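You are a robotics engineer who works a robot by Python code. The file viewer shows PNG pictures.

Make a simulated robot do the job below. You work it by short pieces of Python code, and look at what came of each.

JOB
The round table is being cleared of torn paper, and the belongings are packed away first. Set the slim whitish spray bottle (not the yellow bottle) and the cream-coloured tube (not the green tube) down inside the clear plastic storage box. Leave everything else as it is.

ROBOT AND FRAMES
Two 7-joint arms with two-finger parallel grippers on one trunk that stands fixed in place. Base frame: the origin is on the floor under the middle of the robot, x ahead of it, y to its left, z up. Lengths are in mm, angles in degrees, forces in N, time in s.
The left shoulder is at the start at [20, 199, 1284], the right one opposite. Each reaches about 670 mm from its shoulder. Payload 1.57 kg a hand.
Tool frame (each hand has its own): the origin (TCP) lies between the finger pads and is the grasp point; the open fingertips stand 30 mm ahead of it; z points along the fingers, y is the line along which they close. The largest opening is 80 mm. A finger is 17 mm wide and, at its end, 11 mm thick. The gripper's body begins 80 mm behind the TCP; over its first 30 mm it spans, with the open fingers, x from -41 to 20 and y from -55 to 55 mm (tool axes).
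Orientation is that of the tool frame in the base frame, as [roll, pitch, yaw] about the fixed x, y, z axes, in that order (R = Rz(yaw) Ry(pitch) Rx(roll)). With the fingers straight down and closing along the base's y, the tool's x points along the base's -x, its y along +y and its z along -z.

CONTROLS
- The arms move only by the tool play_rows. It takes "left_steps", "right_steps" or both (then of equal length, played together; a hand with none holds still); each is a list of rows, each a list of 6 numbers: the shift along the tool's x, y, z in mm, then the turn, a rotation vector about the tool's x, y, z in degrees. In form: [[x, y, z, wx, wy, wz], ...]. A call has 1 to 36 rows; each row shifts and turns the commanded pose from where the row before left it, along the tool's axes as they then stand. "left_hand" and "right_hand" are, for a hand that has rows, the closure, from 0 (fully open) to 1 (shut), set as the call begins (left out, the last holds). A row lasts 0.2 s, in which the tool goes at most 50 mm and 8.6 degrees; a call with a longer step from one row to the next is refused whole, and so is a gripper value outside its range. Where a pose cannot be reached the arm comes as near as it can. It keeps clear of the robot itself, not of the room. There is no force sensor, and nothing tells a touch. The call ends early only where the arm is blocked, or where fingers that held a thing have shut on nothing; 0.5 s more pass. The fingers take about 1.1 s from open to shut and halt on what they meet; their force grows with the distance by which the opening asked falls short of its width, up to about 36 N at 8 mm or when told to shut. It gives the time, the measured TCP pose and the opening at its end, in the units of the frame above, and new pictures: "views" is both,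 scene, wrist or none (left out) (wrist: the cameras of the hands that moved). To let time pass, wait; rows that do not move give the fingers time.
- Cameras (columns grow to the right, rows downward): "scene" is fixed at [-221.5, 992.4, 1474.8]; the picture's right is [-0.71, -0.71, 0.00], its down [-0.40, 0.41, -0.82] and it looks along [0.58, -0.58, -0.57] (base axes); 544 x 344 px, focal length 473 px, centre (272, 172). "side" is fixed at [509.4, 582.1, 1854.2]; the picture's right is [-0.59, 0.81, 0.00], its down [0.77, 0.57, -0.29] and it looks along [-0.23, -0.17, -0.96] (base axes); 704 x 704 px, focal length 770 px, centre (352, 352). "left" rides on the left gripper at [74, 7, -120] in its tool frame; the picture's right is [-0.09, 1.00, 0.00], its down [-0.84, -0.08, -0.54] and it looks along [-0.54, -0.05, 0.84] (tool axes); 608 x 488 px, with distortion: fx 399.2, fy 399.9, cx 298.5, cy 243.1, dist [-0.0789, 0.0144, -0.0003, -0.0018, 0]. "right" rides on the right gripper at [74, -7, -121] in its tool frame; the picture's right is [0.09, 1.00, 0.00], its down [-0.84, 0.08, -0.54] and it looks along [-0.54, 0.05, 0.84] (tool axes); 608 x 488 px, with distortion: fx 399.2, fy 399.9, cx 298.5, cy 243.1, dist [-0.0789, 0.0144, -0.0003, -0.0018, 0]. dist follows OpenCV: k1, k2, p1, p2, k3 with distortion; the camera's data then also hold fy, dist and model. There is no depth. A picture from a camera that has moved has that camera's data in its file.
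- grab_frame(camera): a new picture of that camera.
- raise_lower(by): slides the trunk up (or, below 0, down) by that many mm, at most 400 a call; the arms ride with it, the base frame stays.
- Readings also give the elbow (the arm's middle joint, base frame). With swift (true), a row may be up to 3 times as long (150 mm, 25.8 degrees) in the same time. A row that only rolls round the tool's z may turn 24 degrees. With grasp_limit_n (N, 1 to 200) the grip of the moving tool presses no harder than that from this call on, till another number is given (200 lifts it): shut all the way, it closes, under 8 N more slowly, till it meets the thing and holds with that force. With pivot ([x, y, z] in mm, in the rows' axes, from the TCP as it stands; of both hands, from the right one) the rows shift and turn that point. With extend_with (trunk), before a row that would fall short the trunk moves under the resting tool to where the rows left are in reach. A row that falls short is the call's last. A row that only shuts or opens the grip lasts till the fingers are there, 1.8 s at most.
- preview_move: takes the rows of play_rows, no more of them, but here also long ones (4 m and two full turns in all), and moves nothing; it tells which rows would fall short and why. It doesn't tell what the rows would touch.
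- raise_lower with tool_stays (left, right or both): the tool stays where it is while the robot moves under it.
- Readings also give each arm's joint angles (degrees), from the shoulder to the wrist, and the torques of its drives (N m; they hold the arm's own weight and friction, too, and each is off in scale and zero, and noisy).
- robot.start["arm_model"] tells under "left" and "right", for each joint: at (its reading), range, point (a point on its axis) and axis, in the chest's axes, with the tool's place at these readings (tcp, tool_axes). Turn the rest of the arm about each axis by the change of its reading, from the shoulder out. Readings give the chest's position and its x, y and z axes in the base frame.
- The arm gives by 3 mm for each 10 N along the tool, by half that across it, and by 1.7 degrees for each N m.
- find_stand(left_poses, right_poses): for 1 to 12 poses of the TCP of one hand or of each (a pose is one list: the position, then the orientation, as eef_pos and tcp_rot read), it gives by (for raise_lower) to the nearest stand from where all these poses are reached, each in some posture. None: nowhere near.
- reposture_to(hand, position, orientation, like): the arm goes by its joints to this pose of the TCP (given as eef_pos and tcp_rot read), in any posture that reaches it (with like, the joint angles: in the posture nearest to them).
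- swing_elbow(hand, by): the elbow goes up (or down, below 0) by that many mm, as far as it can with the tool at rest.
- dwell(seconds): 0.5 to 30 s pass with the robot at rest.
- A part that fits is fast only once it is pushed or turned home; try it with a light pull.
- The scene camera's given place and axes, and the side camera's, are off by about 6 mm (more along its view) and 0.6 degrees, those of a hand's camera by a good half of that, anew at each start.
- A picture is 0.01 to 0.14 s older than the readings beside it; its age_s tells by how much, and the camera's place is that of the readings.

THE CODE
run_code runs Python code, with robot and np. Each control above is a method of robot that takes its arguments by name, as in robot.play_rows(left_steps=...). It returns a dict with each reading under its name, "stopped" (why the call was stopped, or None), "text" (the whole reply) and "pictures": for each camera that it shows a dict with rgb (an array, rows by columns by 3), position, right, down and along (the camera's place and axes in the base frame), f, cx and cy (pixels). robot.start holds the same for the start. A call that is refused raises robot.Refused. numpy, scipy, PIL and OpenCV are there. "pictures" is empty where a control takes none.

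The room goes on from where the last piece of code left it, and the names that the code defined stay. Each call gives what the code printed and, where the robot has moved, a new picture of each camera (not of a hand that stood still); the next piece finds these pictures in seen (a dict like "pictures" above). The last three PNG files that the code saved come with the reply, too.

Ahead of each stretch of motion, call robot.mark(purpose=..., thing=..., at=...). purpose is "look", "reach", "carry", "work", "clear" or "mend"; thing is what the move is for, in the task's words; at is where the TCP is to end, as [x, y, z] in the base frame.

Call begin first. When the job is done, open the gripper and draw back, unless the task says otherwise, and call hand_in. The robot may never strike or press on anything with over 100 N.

Request:
begin()

```text
The code runs in /workdir/runs/start0.
clock: 0.0
left_eef_pos: [260.1, 272.6, 1107.9]
left_tcp_rot: [180.0, 0.1, -180.0]
left_width: 79.9
left_joint angles: [49.9, 68.0, -34.2, 126.7, 89.0, -112.4, 51.5]
left_joint torques: [5.25, 2.6, 3.52, 0.26, -0.01, -0.01, 0.0]
left_elbow: [112.2, 413.7, 1234.3]
right_eef_pos: [291.9, 42.0, 1135.5]
right_tcp_rot: [180.0, 0.0, 180.0]
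right_width: 80.0
right_joint angles: [84.5, -2.4, -69.6, 87.5, -96.8, 110.3, -92.3]
right_joint torques: [9.04, -0.43, 4.18, 0.54, 0.02, -0.09, 0.1]
right_elbow: [257.6, -167.6, 1269.6]
trunk travel left (down, up): [-659.0, 581.0]
chest position: [-1.3, -0.4, 1284.7]
chest axes: [[1.0, 0.0, 0.0], [0.0, 1.0, 0.0], [0.0, 0.0, 1.0]]
at 0 s; pictures: scene, right, left, side
```

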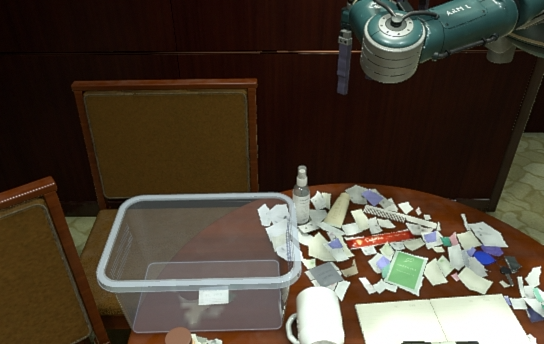

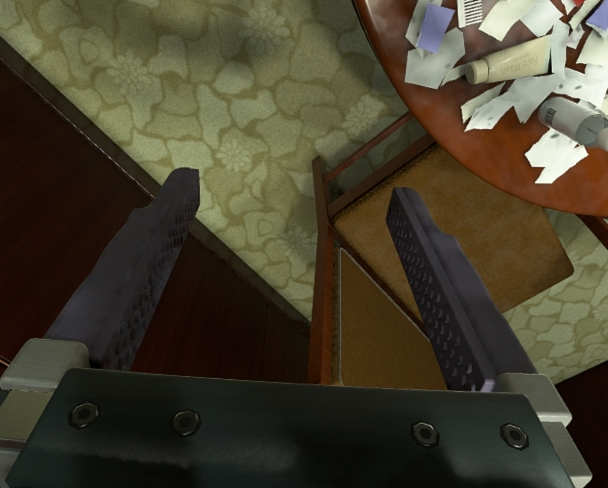

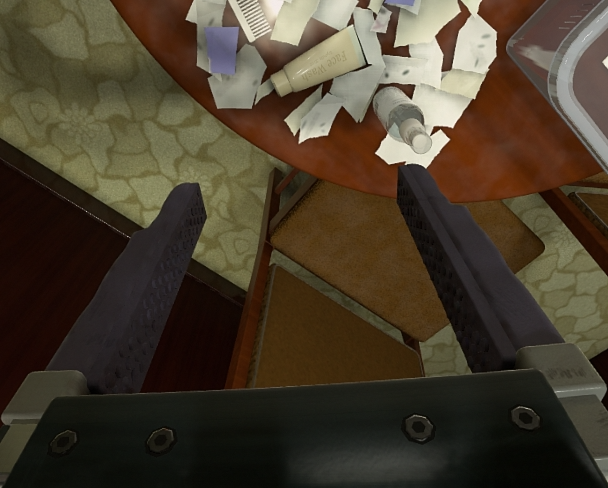

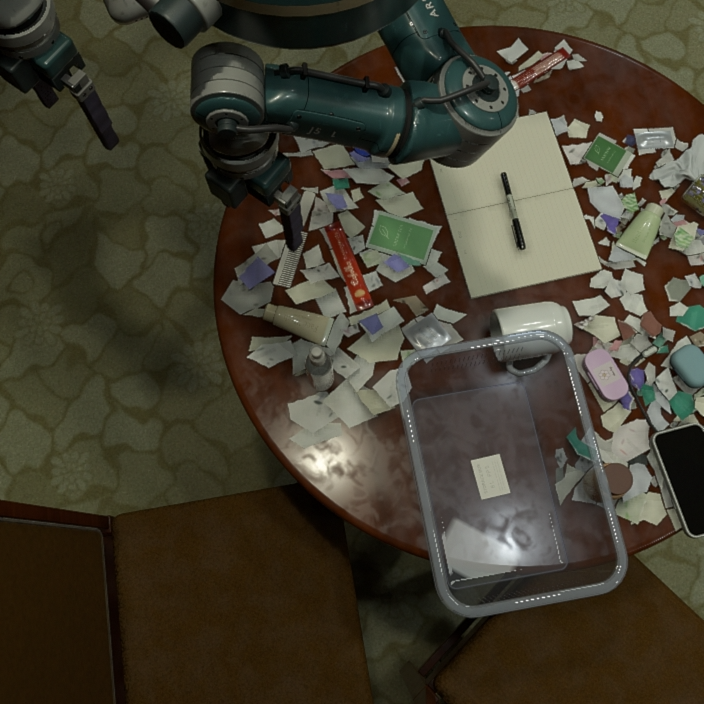

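```python
from PIL import Image
import cv2, pprint
S=robot.start
print(S.keys())
pprint.pprint(S['arm_model'])
P0=S['pictures']
for k,v in P0.items():
    print(k,{a:b for a,b in v.items() if a!='rgb'})
    Image.fromarray(np.array(v['rgb']).astype(np.uint8)).save(f'p0_{k}.png')
def crop(p,box,s,name):
    im=Image.fromarray(np.array(p['rgb']).astype(np.uint8)).crop(box)
    im=im.resize((im.width*s,im.height*s),Image.BICUBIC); im.save(name)
crop(P0['scene'],(250,150,400,270),7,'a.png')
crop(P0['side'],(230,270,410,430),6,'b.png')
crop(P0['left'],(240,0,500,200),4,'c.png')
```

```text
dict_keys(['stopped', 'text', 'clock', 'left_eef_pos', 'left_tcp_rot', 'left_width', 'left_joint angles', 'left_joint torques', 'left_elbow', 'right_eef_pos', 'right_tcp_rot', 'right_width', 'right_joint angles', 'right_joint torques', 'right_elbow', 'trunk travel left (down, up)', 'chest position', 'chest axes', 'pictures', 'arm_model'])
{'left': {'at': [49.87, 67.98, -34.24, 126.72, 88.97, -112.43, 51.5],
          'axis': [[0.0, -1.0, 0.0],
                   [0.6445, 0.0, 0.7646],
                   [-0.2866, -0.9271, 0.2416],
                   [0.2233, -0.3099, -0.9242],
                   [-0.5754, 0.7234, -0.3817],
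                   [-0.7826, -0.6225, 0.0001],
                   [0.0, 0.0001, 1.0]],
          'point': [[20.0, 137.8, 0.0],
                    [20.0, 198.9, 0.0],
                    [40.6, 265.5, -17.3],
                    [113.0, 415.2, -50.0],
                    [174.2, 380.2, -23.5],
                    [260.6, 271.6, 33.8],
                    [260.6, 271.6, -21.2]],
          'range': [[-66.0, 170.0],
                    [-23.0, 147.0],
                    [-147.0, 147.0],
                    [2.0, 144.0],
                    [-164.0, 164.0],
                    [-115.0, 115.0],
                    [-172.0, 172.0]],
          'slides': [False, False, False, False, False, False, False],
          'tcp': [260.6, 271.6, -176.2],
          'tool_axes': [[-1.0, 0.0, 0.0],
                        [0.0, 1.0, -0.0001],
                        [0.0, -0.0001, -1.0]]},
 'right': {'at': [84.51, -2.37, -69.58, 87.51, -96.77, 110.28, -92.31],
           'axis': [[0.0, -1.0, 0.0],
                    [-0.0957, 0.0, -0.9954],
                    [0.9946, 0.0413, -0.0956],
                    [0.104, -0.3486, 0.9315],
                    [0.038, 0.9373, 0.3465],
                    [-0.9992, 0.0404, 0.0001],
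                    [-0.0001, -0.0001, -1.0]],
           'point': [[20.0, -137.8, 0.0],
                     [20.0, -198.9, 0.0],
                     [91.4, -196.0, -6.9],
                     [257.8, -164.5, -13.7],
                     [286.5, -98.3, 7.9],
                     [292.2, 42.4, 59.9],
                     [292.2, 42.4, 4.9]],
           'range': [[-66.0, 170.0],
                     [-23.0, 147.0],
                     [-147.0, 147.0],
                     [2.0, 144.0],
                     [-164.0, 164.0],
                     [-115.0, 115.0],
                     [-172.0, 172.0]],
           'slides': [False, False, False, False, False, False, False],
           'tcp': [292.2, 42.4, -150.1],
           'tool_axes': [[-1.0, 0.0002, 0.0001],
                         [0.0002, 1.0, -0.0001],
                         [-0.0001, -0.0001, -1.0]]}}
scene {'position': array([-221.5,  992.4, 1474.8]), 'right': array([-0.7088, -0.7054,  0.    ]), 'down': array([-0.4037,  0.4057, -0.82  ]), 'along': array([ 0.5785, -0.5812, -0.5723]), 'f': 472.6, 'cx': 272.0, 'cy': 172.0, 'age_s': 0.04}
right {'position': array([ 218.8,   35. , 1255.2]), 'right': array([-9.180e-02,  9.958e-01, -7.000e-04]), 'down': array([0.8367, 0.0776, 0.5421]), 'along': array([ 0.5398,  0.0492, -0.8404]), 'f': 399.2, 'cx': 298.5, 'cy': 243.1, 'fy': 399.9, 'dist': array([-0.0789,  0.0144, -0.0003, -0.0018,  0.    ]), 'model': 'radial', 'age_s': 0.046}
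left {'position': array([ 188. ,  280. , 1229.5]), 'right': array([ 9.130e-02,  9.959e-01, -2.000e-04]), 'down': array([ 0.837 , -0.0767,  0.5417]), 'along': array([ 0.5395, -0.0496, -0.8406]), 'f': 399.2, 'cx': 298.5, 'cy': 243.1, 'fy': 399.9, 'dist': array([-0.0789,  0.0144, -0.0003, -0.0018,  0.    ]), 'model': 'radial', 'age_s': 0.036}
side {'position': array([ 509.4,  582.1, 1854.2]), 'right': array([-0.5913,  0.8064,  0.    ]), 'down': array([ 0.7715,  0.5657, -0.2913]), 'along': array([-0.2349, -0.1723, -0.9566]), 'f': 770.0, 'cx': 352.0, 'cy': 352.0, 'age_s': 0.039}
at 0 s; pictures: a.png, b.png, c.png
```

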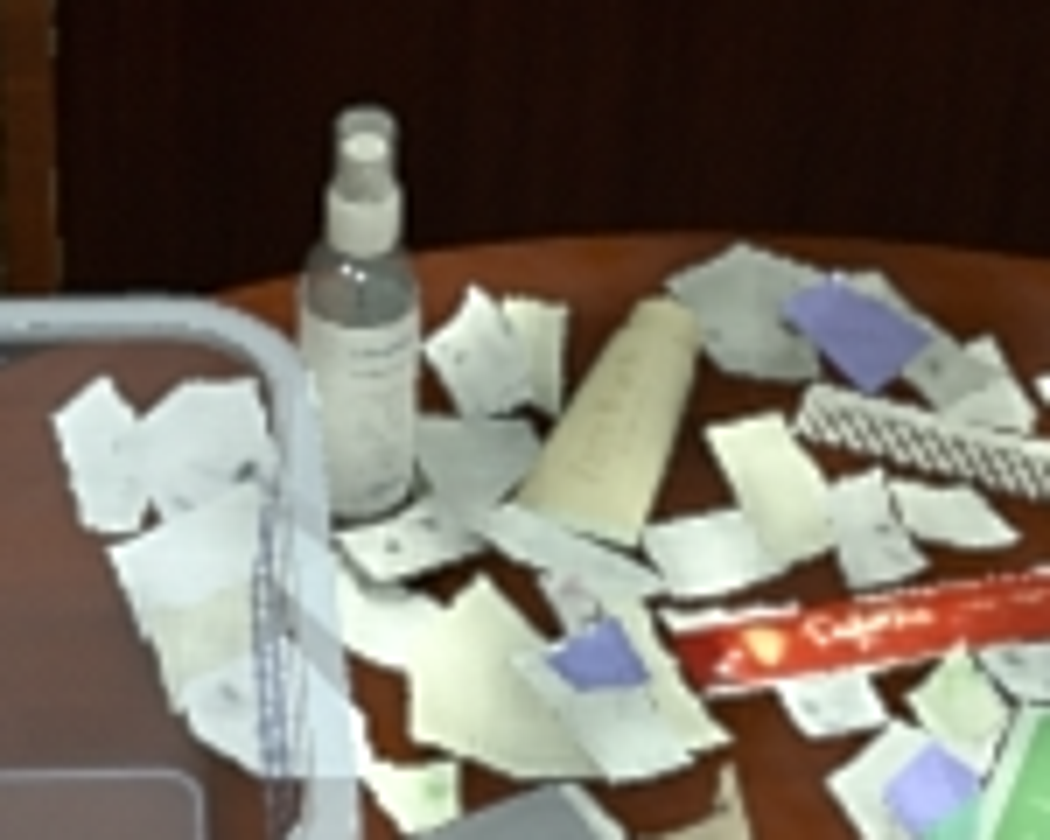

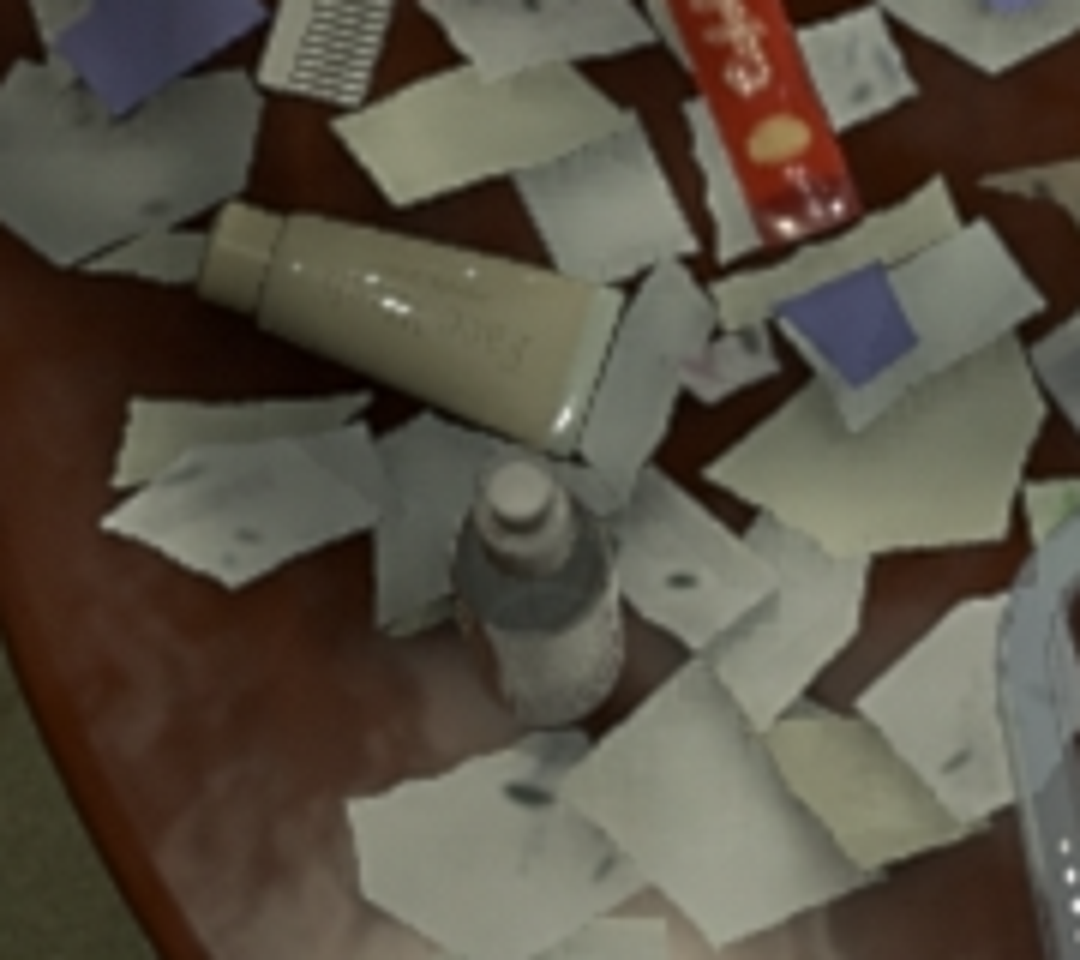

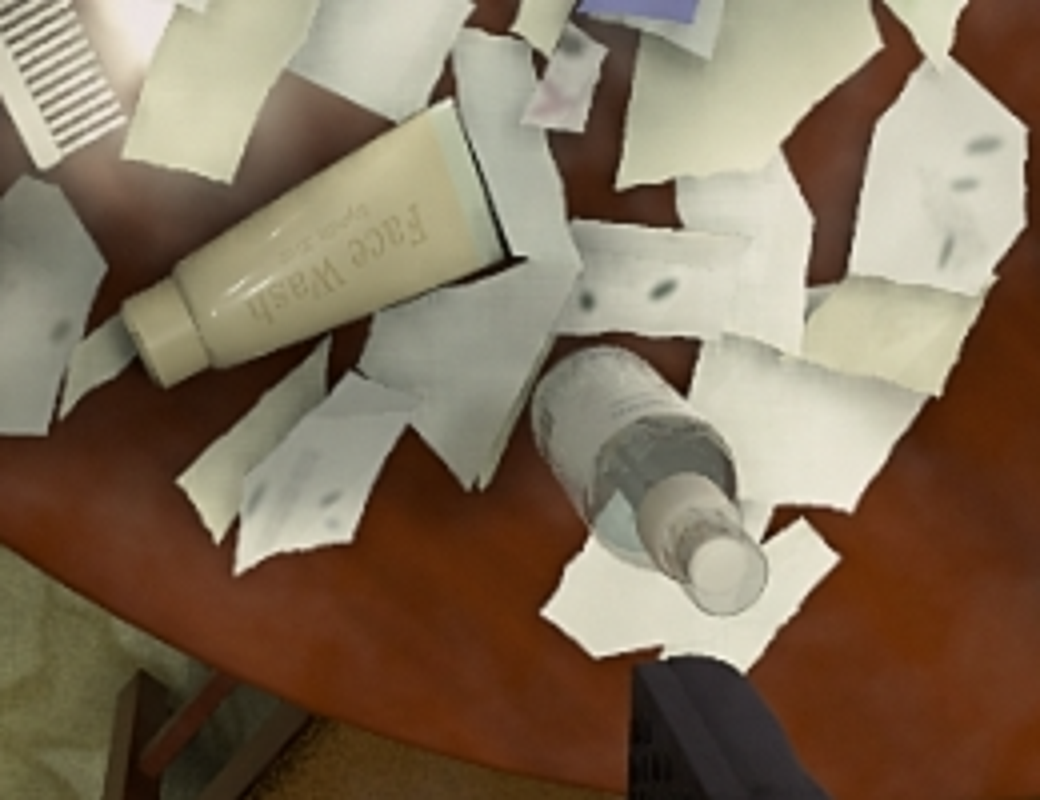

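```python
def ray(p,u,v):
    f=p['f'];fy=p.get('fy',f)
    if 'dist' in p and p['dist'] is not None:
        K=np.array([[f,0,p['cx']],[0,fy,p['cy']],[0,0,1]])
        x,y=cv2.undistortPoints(np.array([[[u,v]]],float),K,np.array(p['dist'],float))[0,0]
    else:
        x=(u-p['cx'])/f;y=(v-p['cy'])/fy
    d=np.array(p['right'])*x+np.array(p['down'])*y+np.array(p['along'])
    return np.array(p['position'],float),d/np.linalg.norm(d)
def proj(p,X):
    X=np.atleast_2d(np.array(X,float))-np.array(p['position'])
    c=np.stack([X@np.array(p['right']),X@np.array(p['down']),X@np.array(p['along'])],1)
    f=p['f'];fy=p.get('fy',f)
    K=np.array([[f,0,p['cx']],[0,fy,p['cy']],[0,0,1]])
    d=np.array(p['dist'],float) if 'dist' in p else np.zeros(5)
    return cv2.projectPoints(c,np.zeros(3),np.zeros(3),K,d)[0][:,0]
def tri(obs,show=True):
    A=np.zeros((3,3));b=np.zeros(3);rs=[]
    for p,u,v in obs:
        o,d=ray(p,u,v);M=np.eye(3)-np.outer(d,d);A+=M;b+=M@o;rs.append((o,d))
    X=np.linalg.solve(A,b)
    res=[round(float(np.linalg.norm(np.cross(X-o,d))),1) for o,d in rs]
    return X.round(1),res
def onz(p,u,v,z):
    o,d=ray(p,u,v);return (o+d*(z-o[2])/d[2]).round(1)
sc=lambda x,y:(P0['scene'],250+(x+.5)/7-.5,150+(y+.5)/7-.5)
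sd=lambda x,y:(P0['side'],230+(x+.5)/6-.5,270+(y+.5)/6-.5)
lf=lambda x,y:(P0['left'],240+(x+.5)/4-.5,0+(y+.5)/4-.5)
print('bottle top',tri([sc(366,120),sd(518,490),lf(728,575)]))
print('tube corner1',tri([sc(638,546),sd(622,290),lf(452,99)]))
print('tube corner2',tri([sc(515,503),sd(566,455),lf(511,258)]))
print('paper corner',tri([sc(475,285),sd(103,523),lf(236,574)]))
print('paper corner',tri([sc(706,430),sd(397,206),lf(230,183)]))
print('paper corner',tri([sc(780,413),sd(333,125),lf(123,157)]))
print('paper corner',tri([sc(482,573),sd(703,470),lf(616,189)]))
crop(P0['scene'],(85,180,325,344),5,'a.png')
crop(P0['side'],(385,290,655,630),3,'b.png')
crop(P0['right'],(390,0,608,200),5,'c.png')
```

```text
bottle top (array([305.2, 372.8, 918.4]), [3.7, 3.1, 4.5])
tube corner1 (array([220.7, 333.7, 782. ]), [1.0, 1.9, 1.9])
tube corner2 (array([261. , 347.5, 782.4]), [1.7, 2.8, 1.9])
paper corner (array([341.7, 268.3, 782.9]), [2.7, 1.9, 3.6])
paper corner (array([236.5, 276.8, 786. ]), [2.1, 1.8, 2.9])
paper corner (array([227.6, 249.8, 782.7]), [1.1, 2.0, 2.2])
paper corner (array([246.3, 376.7, 781. ]), [2.5, 2.4, 3.2])
at 0 s; pictures: a.png, b.png, c.png
```

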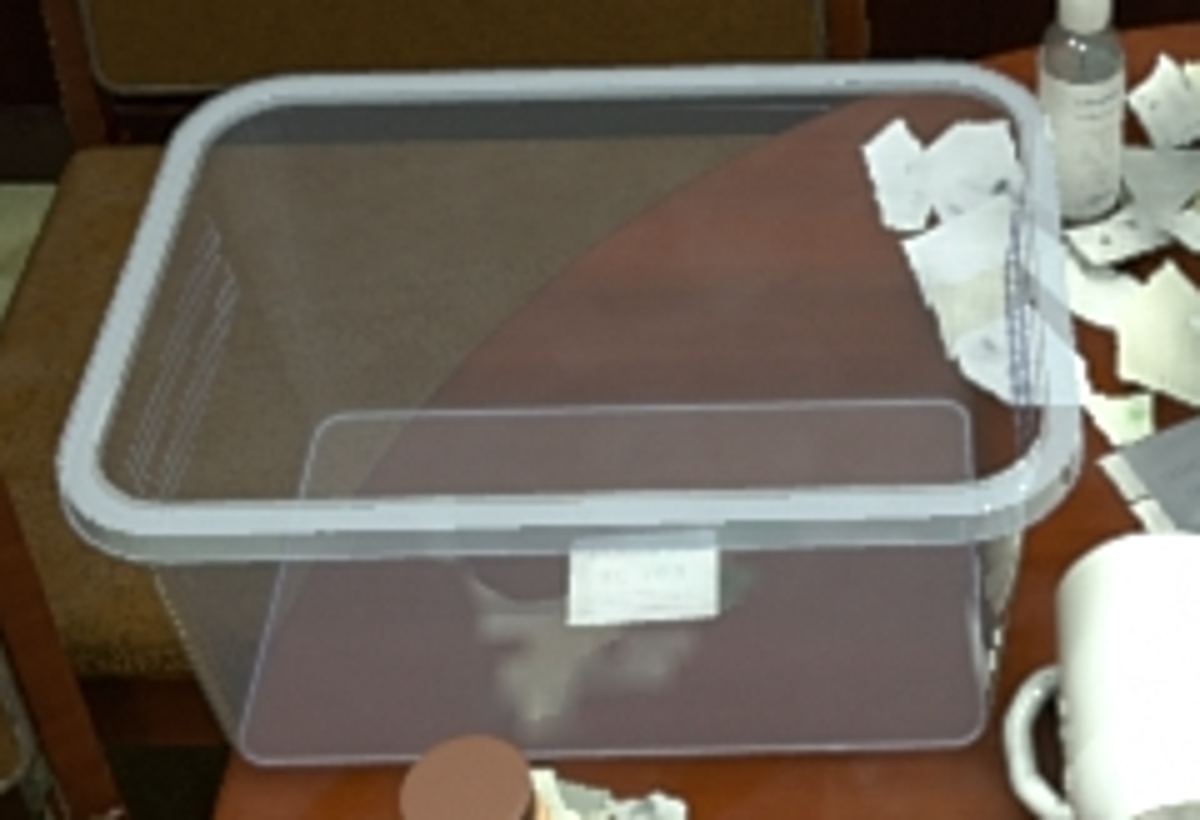

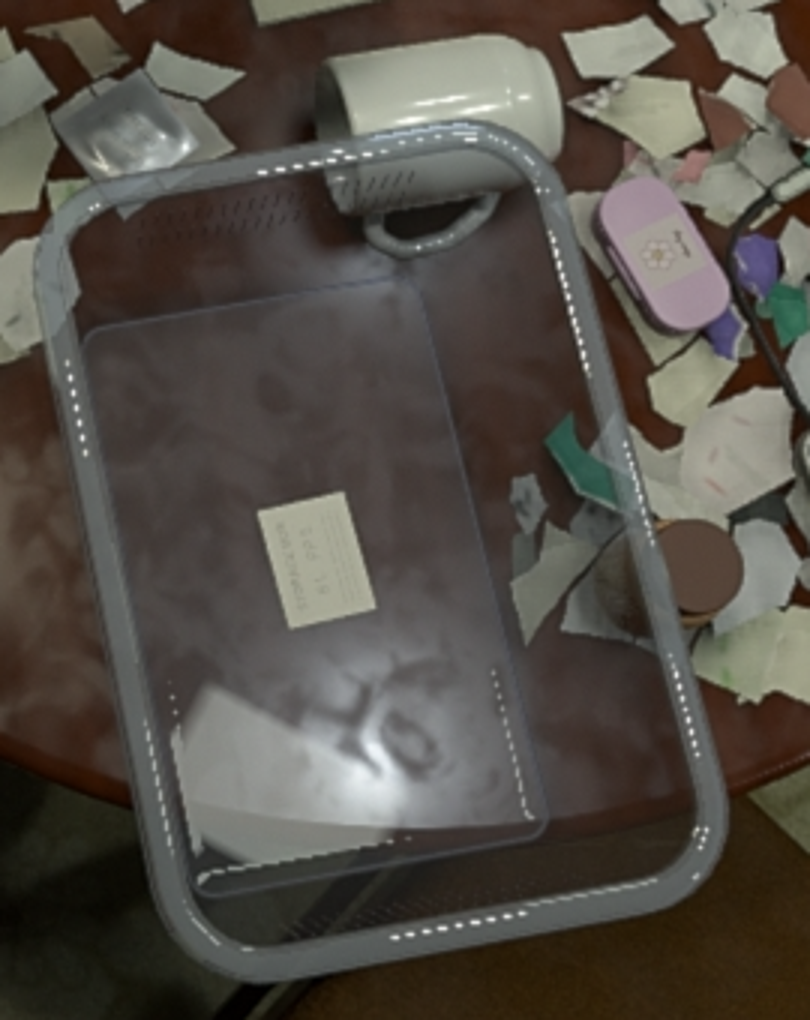

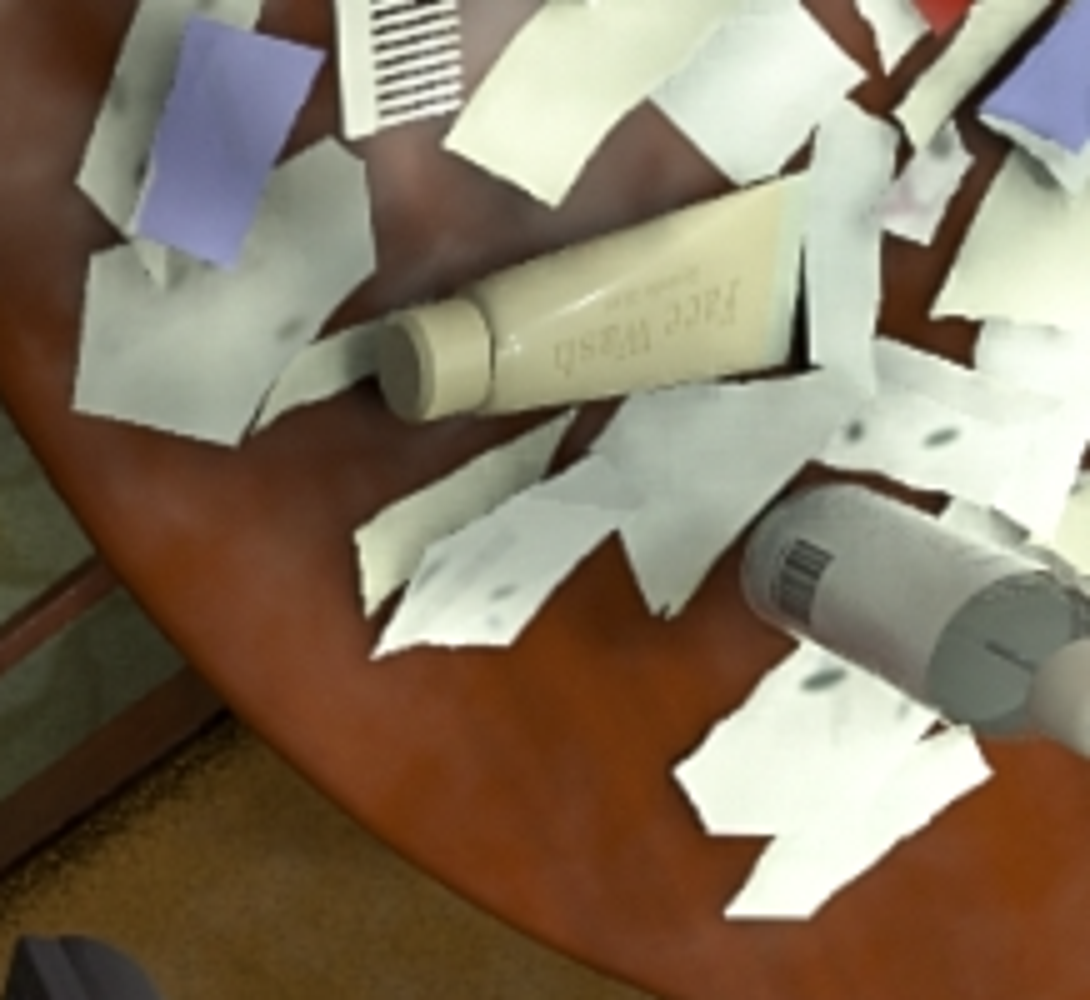

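```python
def cropg(p,box,s,name,g=0.6):
    a=np.array(p['rgb']).astype(float)/255
    im=Image.fromarray((255*a**g).astype(np.uint8)).crop(box)
    im=im.resize((im.width*s,im.height*s),Image.BICUBIC); im.save(name)
cropg(P0['scene'],(320,0,440,110),8,'a.png')
cropg(P0['side'],(50,40,330,270),4,'b.png')
cropg(P0['left'],(440,0,608,220),5,'c.png')
```

```text
at 0 s; pictures: a.png, b.png, c.png
```

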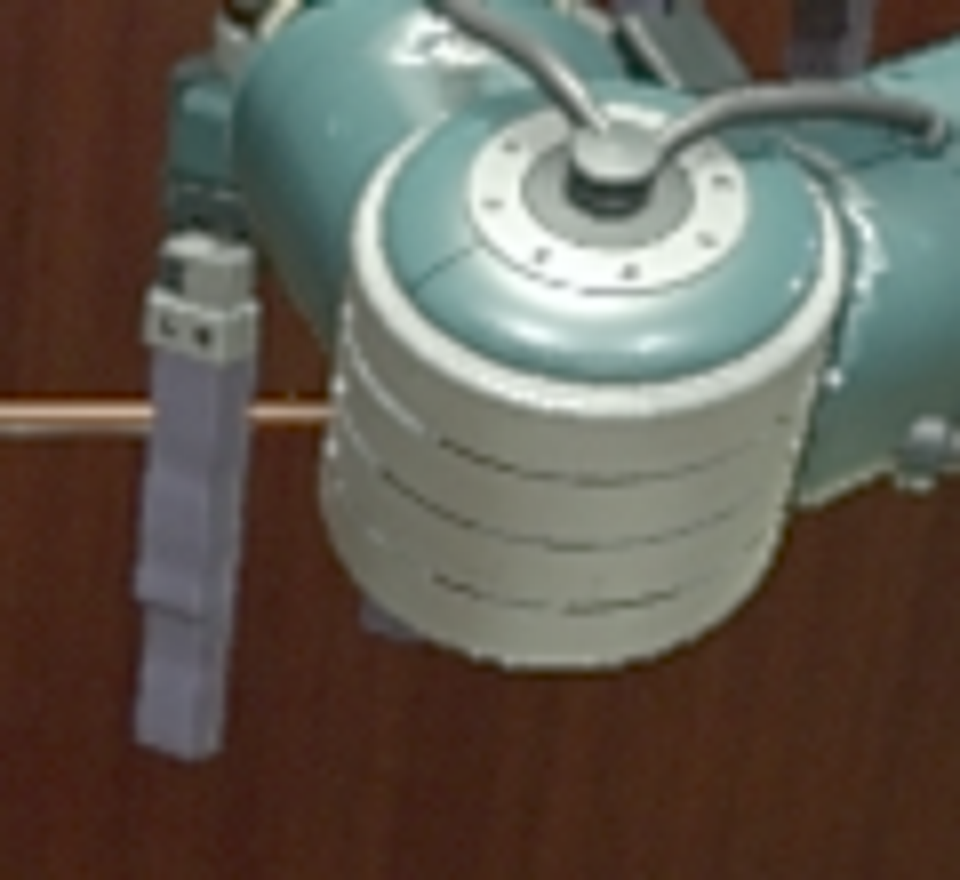

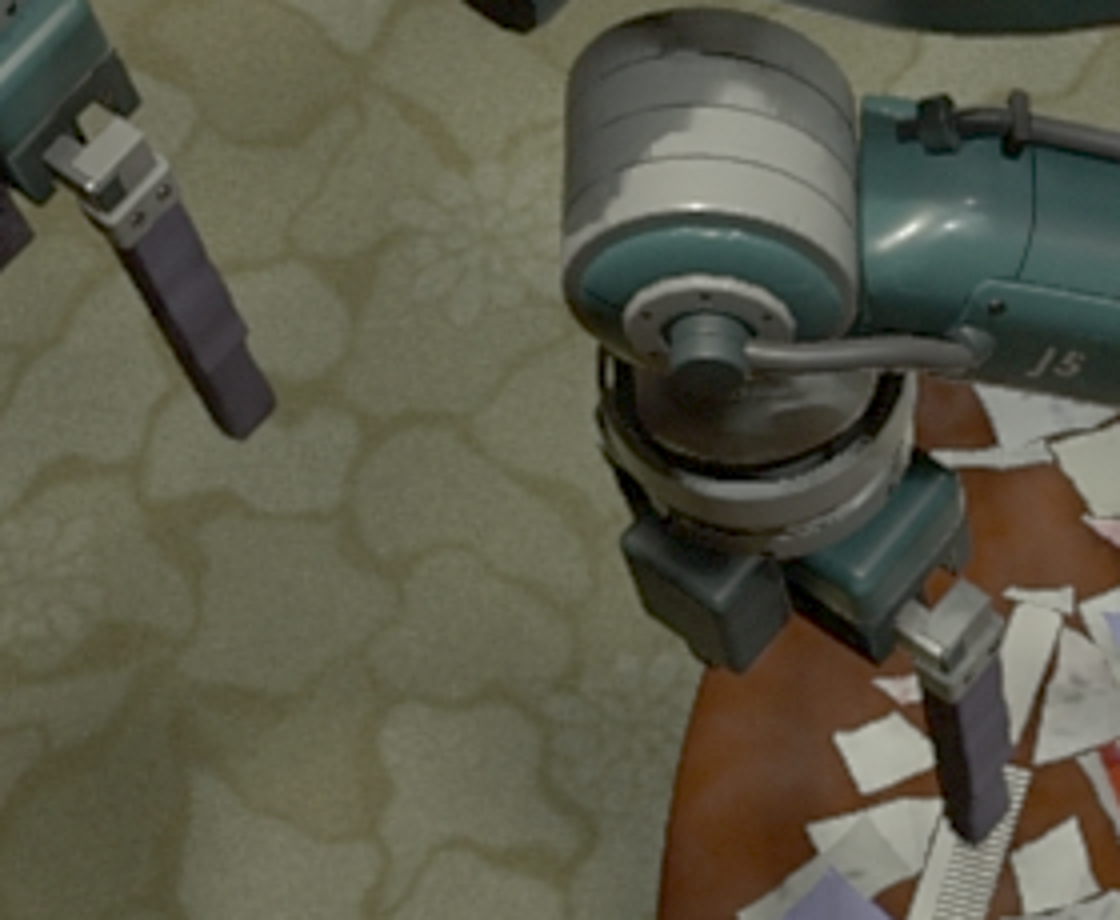

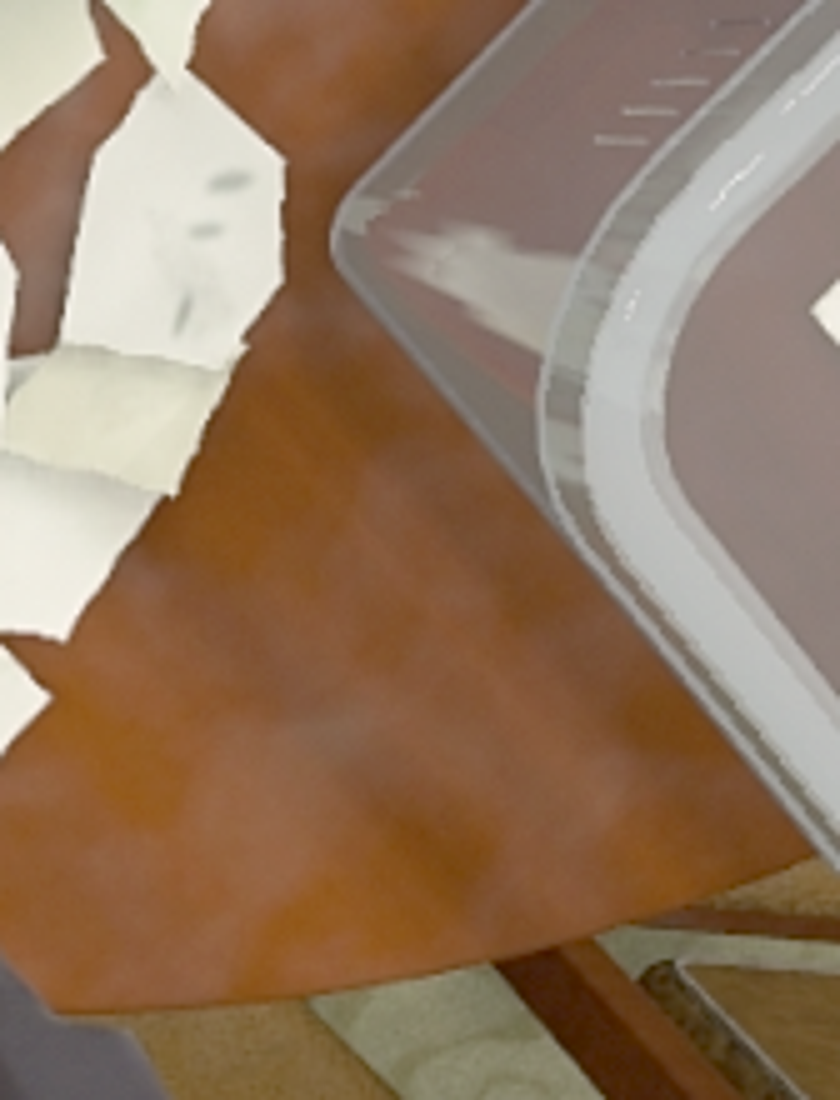

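```python
from scipy.spatial.transform import Rotation as Rot
from scipy.optimize import least_squares
def c_(x0,y0,s): return lambda x,y:(x0+(x+.5)/s-.5,y0+(y+.5)/s-.5)
Csc=c_(250,150,7);Csd=c_(230,270,6);Clf=c_(240,0,4);Crt=c_(390,0,5)
Csc2=c_(85,180,5);Csd2=c_(385,290,3);Clf2=c_(440,0,5);Csc3=c_(320,0,8);Csd3=c_(50,40,4)
views={'scene':('scene',P0['scene']),'side':('side',P0['side']),'left':('left',P0['left']),'right':('right',P0['right'])}
pts={
't1':dict(scene=Csc(638,546),side=Csd(622,290),left=Clf(452,99),right=Crt(807,170)),
't2':dict(side=Csd(566,455),left=Clf(511,258),right=Crt(788,365)),
'A':dict(scene=Csc(475,285),side=Csd(103,523),left=Clf(236,574),right=Crt(371,659)),
'B':dict(scene=Csc(706,430),side=Csd(397,206),left=Clf(230,183),right=Crt(554,207)),
'C':dict(scene=Csc(780,413),side=Csd(333,125),left=Clf(123,157),right=Crt(444,146)),
'D':dict(scene=Csc(482,573),side=Csd(703,470),left=Clf(616,189),right=Crt(930,317)),
'E':dict(scene=Csc(425,350),side=Csd(235,587),left=Clf(352,540),right=Crt(508,645)),
'F':dict(scene=Csc(256,378),side=Csd(348,802),left=Clf(541,612),right=Crt(673,772)),
'G':dict(side=Csd(385,634),left=Clf(477,489),right=Crt(664,614)),
'dot':dict(scene=Csc(391,546),side=Csd(681,580),left=Clf(662,290),right=Crt(941,436)),
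'L1':dict(scene=Csc2(717,537),side=Csd2(258,511),left=Clf2(811,311)),
'L2':dict(scene=Csc2(719,615),side=Csd2(343,491)),
'L3':dict(scene=Csc2(568,626),side=Csd2(376,608)),
'nb1':dict(scene=(355,305),side=(471,297)),
'top':dict(scene=Csc(366,147),side=Csd(518,490),left=Clf(719,566)),
}
known={'fl':(np.array([260.1,272.6+45.5,1077.9]),dict(scene=Csc3(180,745),side=Csd3(976,815))),
       'fr':(np.array([291.9,42+45.5,1105.5]),dict(side=Csd3(248,412)))}
for k,(X,o) in known.items():
    for c,uv in o.items(): print(k,c,proj(P0[c],X),uv)
def corr(p,d):
    q=dict(p);M=np.stack([p['right'],p['down'],p['along']],1)
    U,_,Vt=np.linalg.svd(M);M=U@Vt
    M2=M@Rot.from_rotvec(np.radians(d[3:])).as_matrix()
    q['position']=np.array(p['position'])+M@d[:3]
    q['right'],q['down'],q['along']=M2.T
    return q
cams=['scene','side','left','right']
def bundle():
    names=list(pts)
    X0=np.array([tri([(views[c][1],*uv) for c,uv in pts[n].items()])[0] for n in names])
    sig={'scene':[4,4,7,.4,.4,.4],'side':[4,4,7,.4,.4,.4],'left':[2.2,2.2,3,.22,.22,.22],'right':[2.2,2.2,3,.22,.22,.22]}
    def res(x):
        D={c:x[6*i:6*i+6] for i,c in enumerate(cams)};X=x[24:].reshape(-1,3)
        V={k:corr(p,D[c]) for k,(c,p) in views.items()}
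        r=[D[c]/sig[c] for c in cams]
        for n,Xi in zip(names,X):
            for c,uv in pts[n].items(): r.append((proj(V[c],Xi)[0]-uv)/0.6)
        for k,(Xi,o) in known.items():
            for c,uv in o.items(): r.append((proj(V[c],Xi)[0]-uv)/1.3)
        return np.concatenate(r)
    s=least_squares(res,np.r_[np.zeros(24),X0.ravel()],loss='soft_l1')
    D={c:s.x[6*i:6*i+6] for i,c in enumerate(cams)}
    for c in cams: print(c,D[c].round(2))
    V={k:corr(p,D[c]) for k,(c,p) in views.items()}
    for n,Xi in zip(names,s.x[24:].reshape(-1,3)):
        print(n,Xi.round(1),{c:round(float(np.linalg.norm(proj(V[c],Xi)[0]-uv)),1) for c,uv in pts[n].items()})
    return D,V
D,V=bundle()
```

```text
fl scene [[342.7030698  96.9617156]] (342.0625, 92.6875)
fl side [[292.4499208 246.9177654]] (293.625, 243.375)
fr side [[107.91914024 144.71360569]] (111.625, 142.625)
scene [-0.94 -0.24 -7.3  -0.57  0.05  0.33]
side [ 0.92  1.51 -1.34 -0.17 -0.29  0.2 ]
left [-1.09  0.32  1.77 -0.04 -0.11 -0.12]
right [ 1.59 -0.12 -1.9   0.03  0.41 -0.02]
t1 [222.5 330.9 764.4] {'scene': 0.5, 'side': 0.3, 'left': 0.4, 'right': 0.1}
t2 [264.2 345.4 761.4] {'side': 0.6, 'left': 1.0, 'right': 0.3}
A [346.2 263.1 763.5] {'scene': 0.4, 'side': 0.1, 'left': 0.3, 'right': 0.3}
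B [238.1 272.1 767.3] {'scene': 0.3, 'side': 0.2, 'left': 0.4, 'right': 0.2}
C [229.3 244.4 763.3] {'scene': 0.2, 'side': 0.3, 'left': 0.3, 'right': 0.2}
D [248.5 374.7 763.9] {'scene': 0.3, 'side': 0.3, 'left': 0.3, 'right': 0.4}
E [339.4 298.8 760.5] {'scene': 0.4, 'side': 0.1, 'left': 0.2, 'right': 0.1}
F [366.3 354.6 763.1] {'scene': 0.5, 'side': 0.1, 'left': 0.3, 'right': 0.2}
G [326.9 336.2 762. ] {'side': 0.3, 'left': 0.2, 'right': 0.4}
dot [274.6 387.5 766.9] {'scene': 0.7, 'side': 0.1, 'left': 0.3, 'right': 0.2}
L1 [277.8 615.7 758.2] {'scene': 0.5, 'side': 0.3, 'left': 0.4}
L2 [246.2 642.5 760.5] {'scene': 0.3, 'side': 0.2}
L3 [283.3 685.1 759.8] {'scene': 0.2, 'side': 0.2}
nb1 [ 71.7 478.9 760.7] {'scene': 0.2, 'side': 0.2}
top [307.5 370.8 898. ] {'scene': 0.1, 'side': 0.1, 'left': 0.1}
at 0 s; pictures: none, as the robot has not moved
```

```python
zt=760
for n,(a,b) in dict(c1=((962,404),(88,332)),c2=((978,738),(412,277)),c3=((248,760),(546,834)),c4=((325,417),(198,892))).items():
    print(n,tri([(V['scene'],*Csc2(*a)),(V['side'],*Csd2(*b))]))
# rim inner corners
for n,(a,b) in dict(c1=((995,108),(88,228)),c2=((1025,460),(518,168)),c3=((112,485),(682,858)),c4=((232,122),(207,928))).items():
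    print('rim',n,tri([(V['scene'],*Csc2(*a)),(V['side'],*Csd2(*b))]))
print('bottle top',tri([(V['scene'],*Csc(366,120)),(V['side'],*Csd(518,486)),(V['left'],*Clf(728,575))]))
print('cap end',tri([(V['side'],*Csd(212,248)),(V['left'],*Clf(140,346)),(V['right'],*Crt(400,368))]))
print('shoulder',tri([(V['side'],*Csd(275,268)),(V['left'],*Clf(196,318)),(V['right'],*Crt(472,352))]))
def ortho(p,z,x0,x1,y0,y1,s):
    # image: up = +x, left = +y
    xs=np.arange(x1,x0,-1/s);ys=np.arange(y1,y0,-1/s)
    XX,YY=np.meshgrid(xs,ys,indexing='ij')
    X=np.stack([XX,YY,np.full_like(XX,z)],-1)-np.array(p['position'])
    zc=X@p['along'];x=X@p['right']/zc;y=X@p['down']/zc
    if 'dist' in p:
        k1,k2,p1,p2,_=p['dist'];r2=x*x+y*y;g=1+k1*r2+k2*r2*r2
        x,y=x*g+2*p1*x*y+p2*(r2+2*x*x),y*g+p1*(r2+2*y*y)+2*p2*x*y
    u=p['f']*x+p['cx'];v=p.get('fy',p['f'])*y+p['cy']
    return cv2.remap(np.array(p['rgb']).astype(np.uint8),u.astype(np.float32),v.astype(np.float32),cv2.INTER_CUBIC)
def grid(im,x0,x1,y0,y1,s,st):
    im=np.ascontiguousarray(im)
    for x in range(int(np.ceil(x0/st)*st),int(x1),st):
        r=int((x1-x)*s);cv2.line(im,(0,r),(im.shape[1],r),(0,200,255),1);cv2.putText(im,str(x),(2,r-2),0,.45,(255,255,0),1)
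    for y in range(int(np.ceil(y0/st)*st),int(y1),st):
        c=int((y1-y)*s);cv2.line(im,(c,0),(c,im.shape[0]),(0,200,255),1);cv2.putText(im,str(y),(c+2,12),0,.45,(255,255,0),1)
    return im
Image.fromarray(grid(ortho(V['side'],760,-300,600,50,1000,1),-300,600,50,1000,1,100)).save('a.png')
cropg(P0['side'],(500,20,704,300),4,'b.png',.8)
cropg(P0['scene'],(0,0,544,344),2,'c.png',.7)
```

```text
c1 (array([254.6, 500.8, 762.5]), [0.2, 0.2])
c2 (array([138.2, 612.7, 760.2]), [0.1, 0.1])
c3 (array([322. , 802.1, 755.6]), [2.1, 2.1])
c4 (array([438.3, 689.2, 761.2]), [0.1, 0.1])
rim c1 (array([252.4, 486.1, 912.4]), [0.2, 0.2])
rim c2 (array([122. , 615.7, 917.3]), [4.4, 4.4])
rim c3 (array([324.9, 818.9, 910.5]), [2.0, 2.0])
rim c4 (array([458.2, 688.1, 906.7]), [2.8, 2.8])
bottle top (array([307.9, 371.1, 906.7]), [1.2, 1.3, 1.4])
cap end (array([275.9, 243.8, 774.4]), [0.2, 0.3, 0.1])
shoulder (array([270.4, 259.7, 774. ]), [0.4, 0.3, 0.3])
at 0 s; pictures: a.png, b.png, c.png
```

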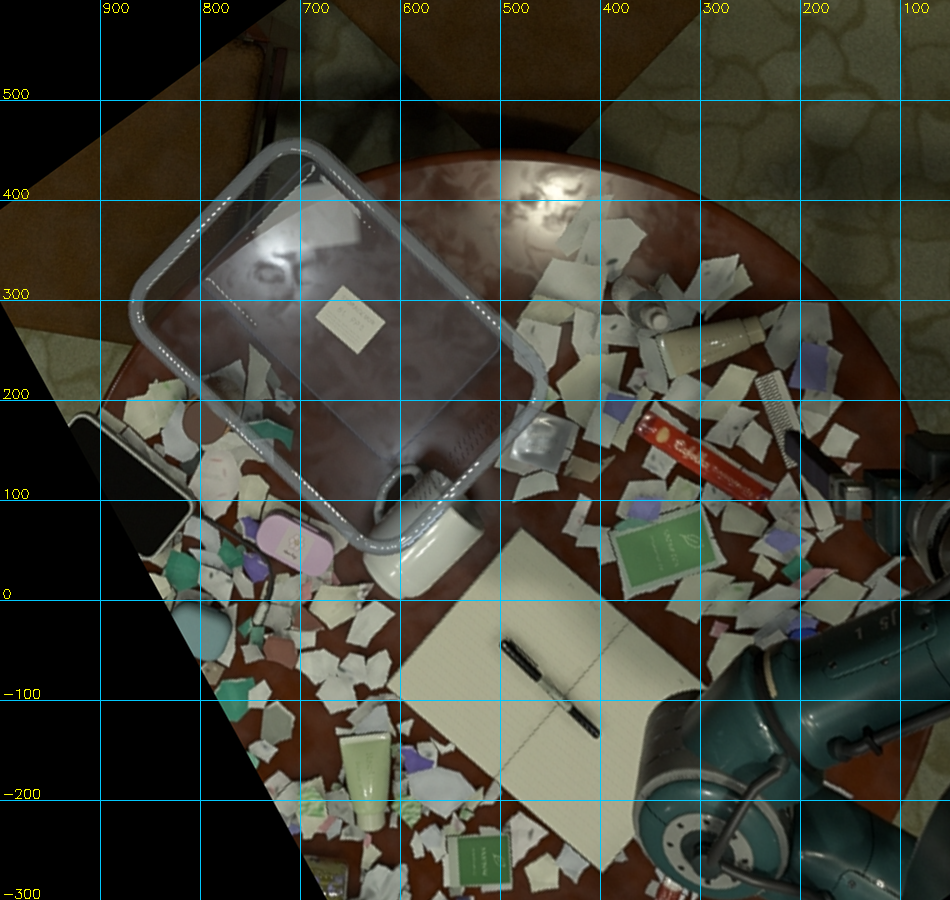

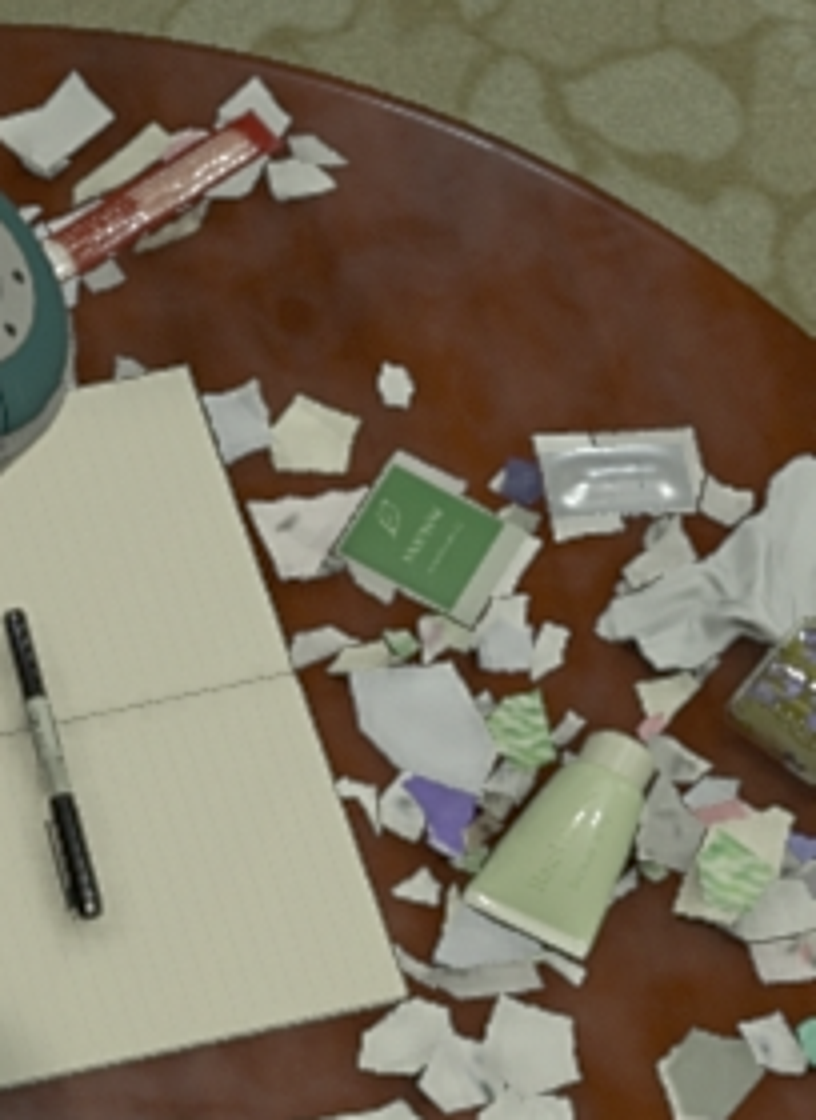

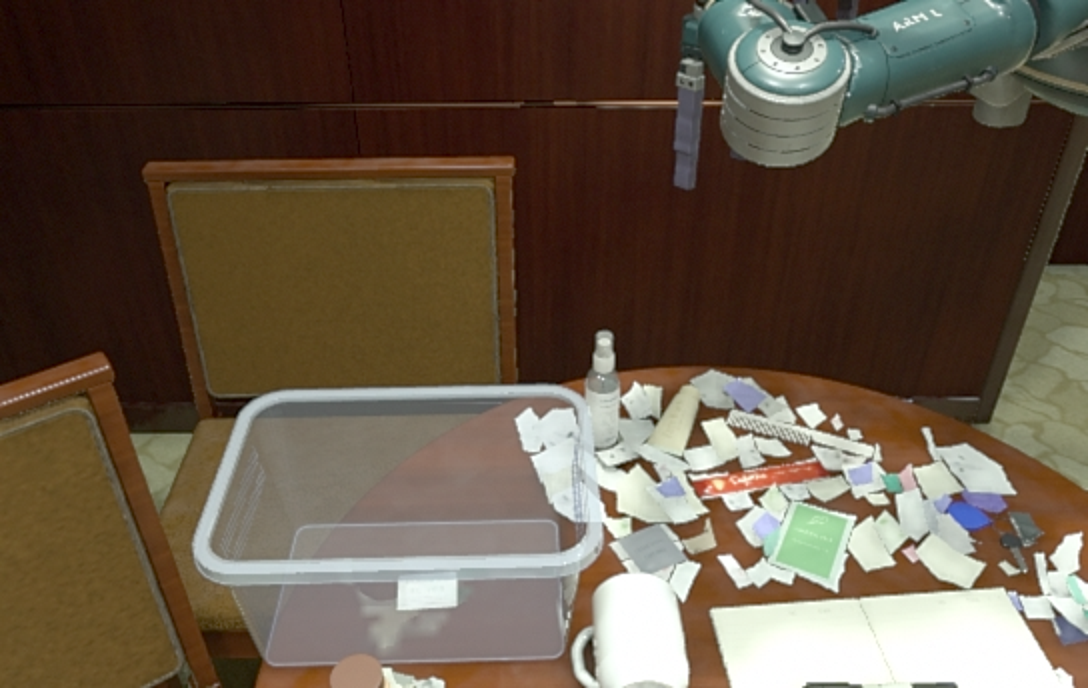

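```python
cropg(P0['side'],(80,0,540,180),3,'a.png',.55)
cropg(P0['scene'],(424,0,544,110),8,'b.png',.5)
print(tri([(V['scene'],500,55),(V['side'],180,25)]))
for n,X in dict(sh=[20,199,1284],ch=[0,0,1284],ch2=[0,0,1100],el=S['left_elbow'],rel=S['right_elbow'],wr=[260,272,1318],rwr=[292,42,1345]).items():
    print(n,proj(V['scene'],X).round(),proj(V['side'],X).round())
```

```text
(array([ 105.1,   28.1, 1100.8]), [20.1, 20.1])
sh [[528.  -8.]] [[ 333. -106.]]
ch [[585. -28.]] [[ 184. -210.]]
ch2 [[549.  71.]] [[216. -62.]]
el [[392.  46.]] [[461. 110.]]
rel [[482. -53.]] [[-114. -110.]]
wr [[371. -47.]] [[228.  88.]]
rwr [[427. -82.]] [[-20. -46.]]
at 0 s; pictures: a.png, b.png
```

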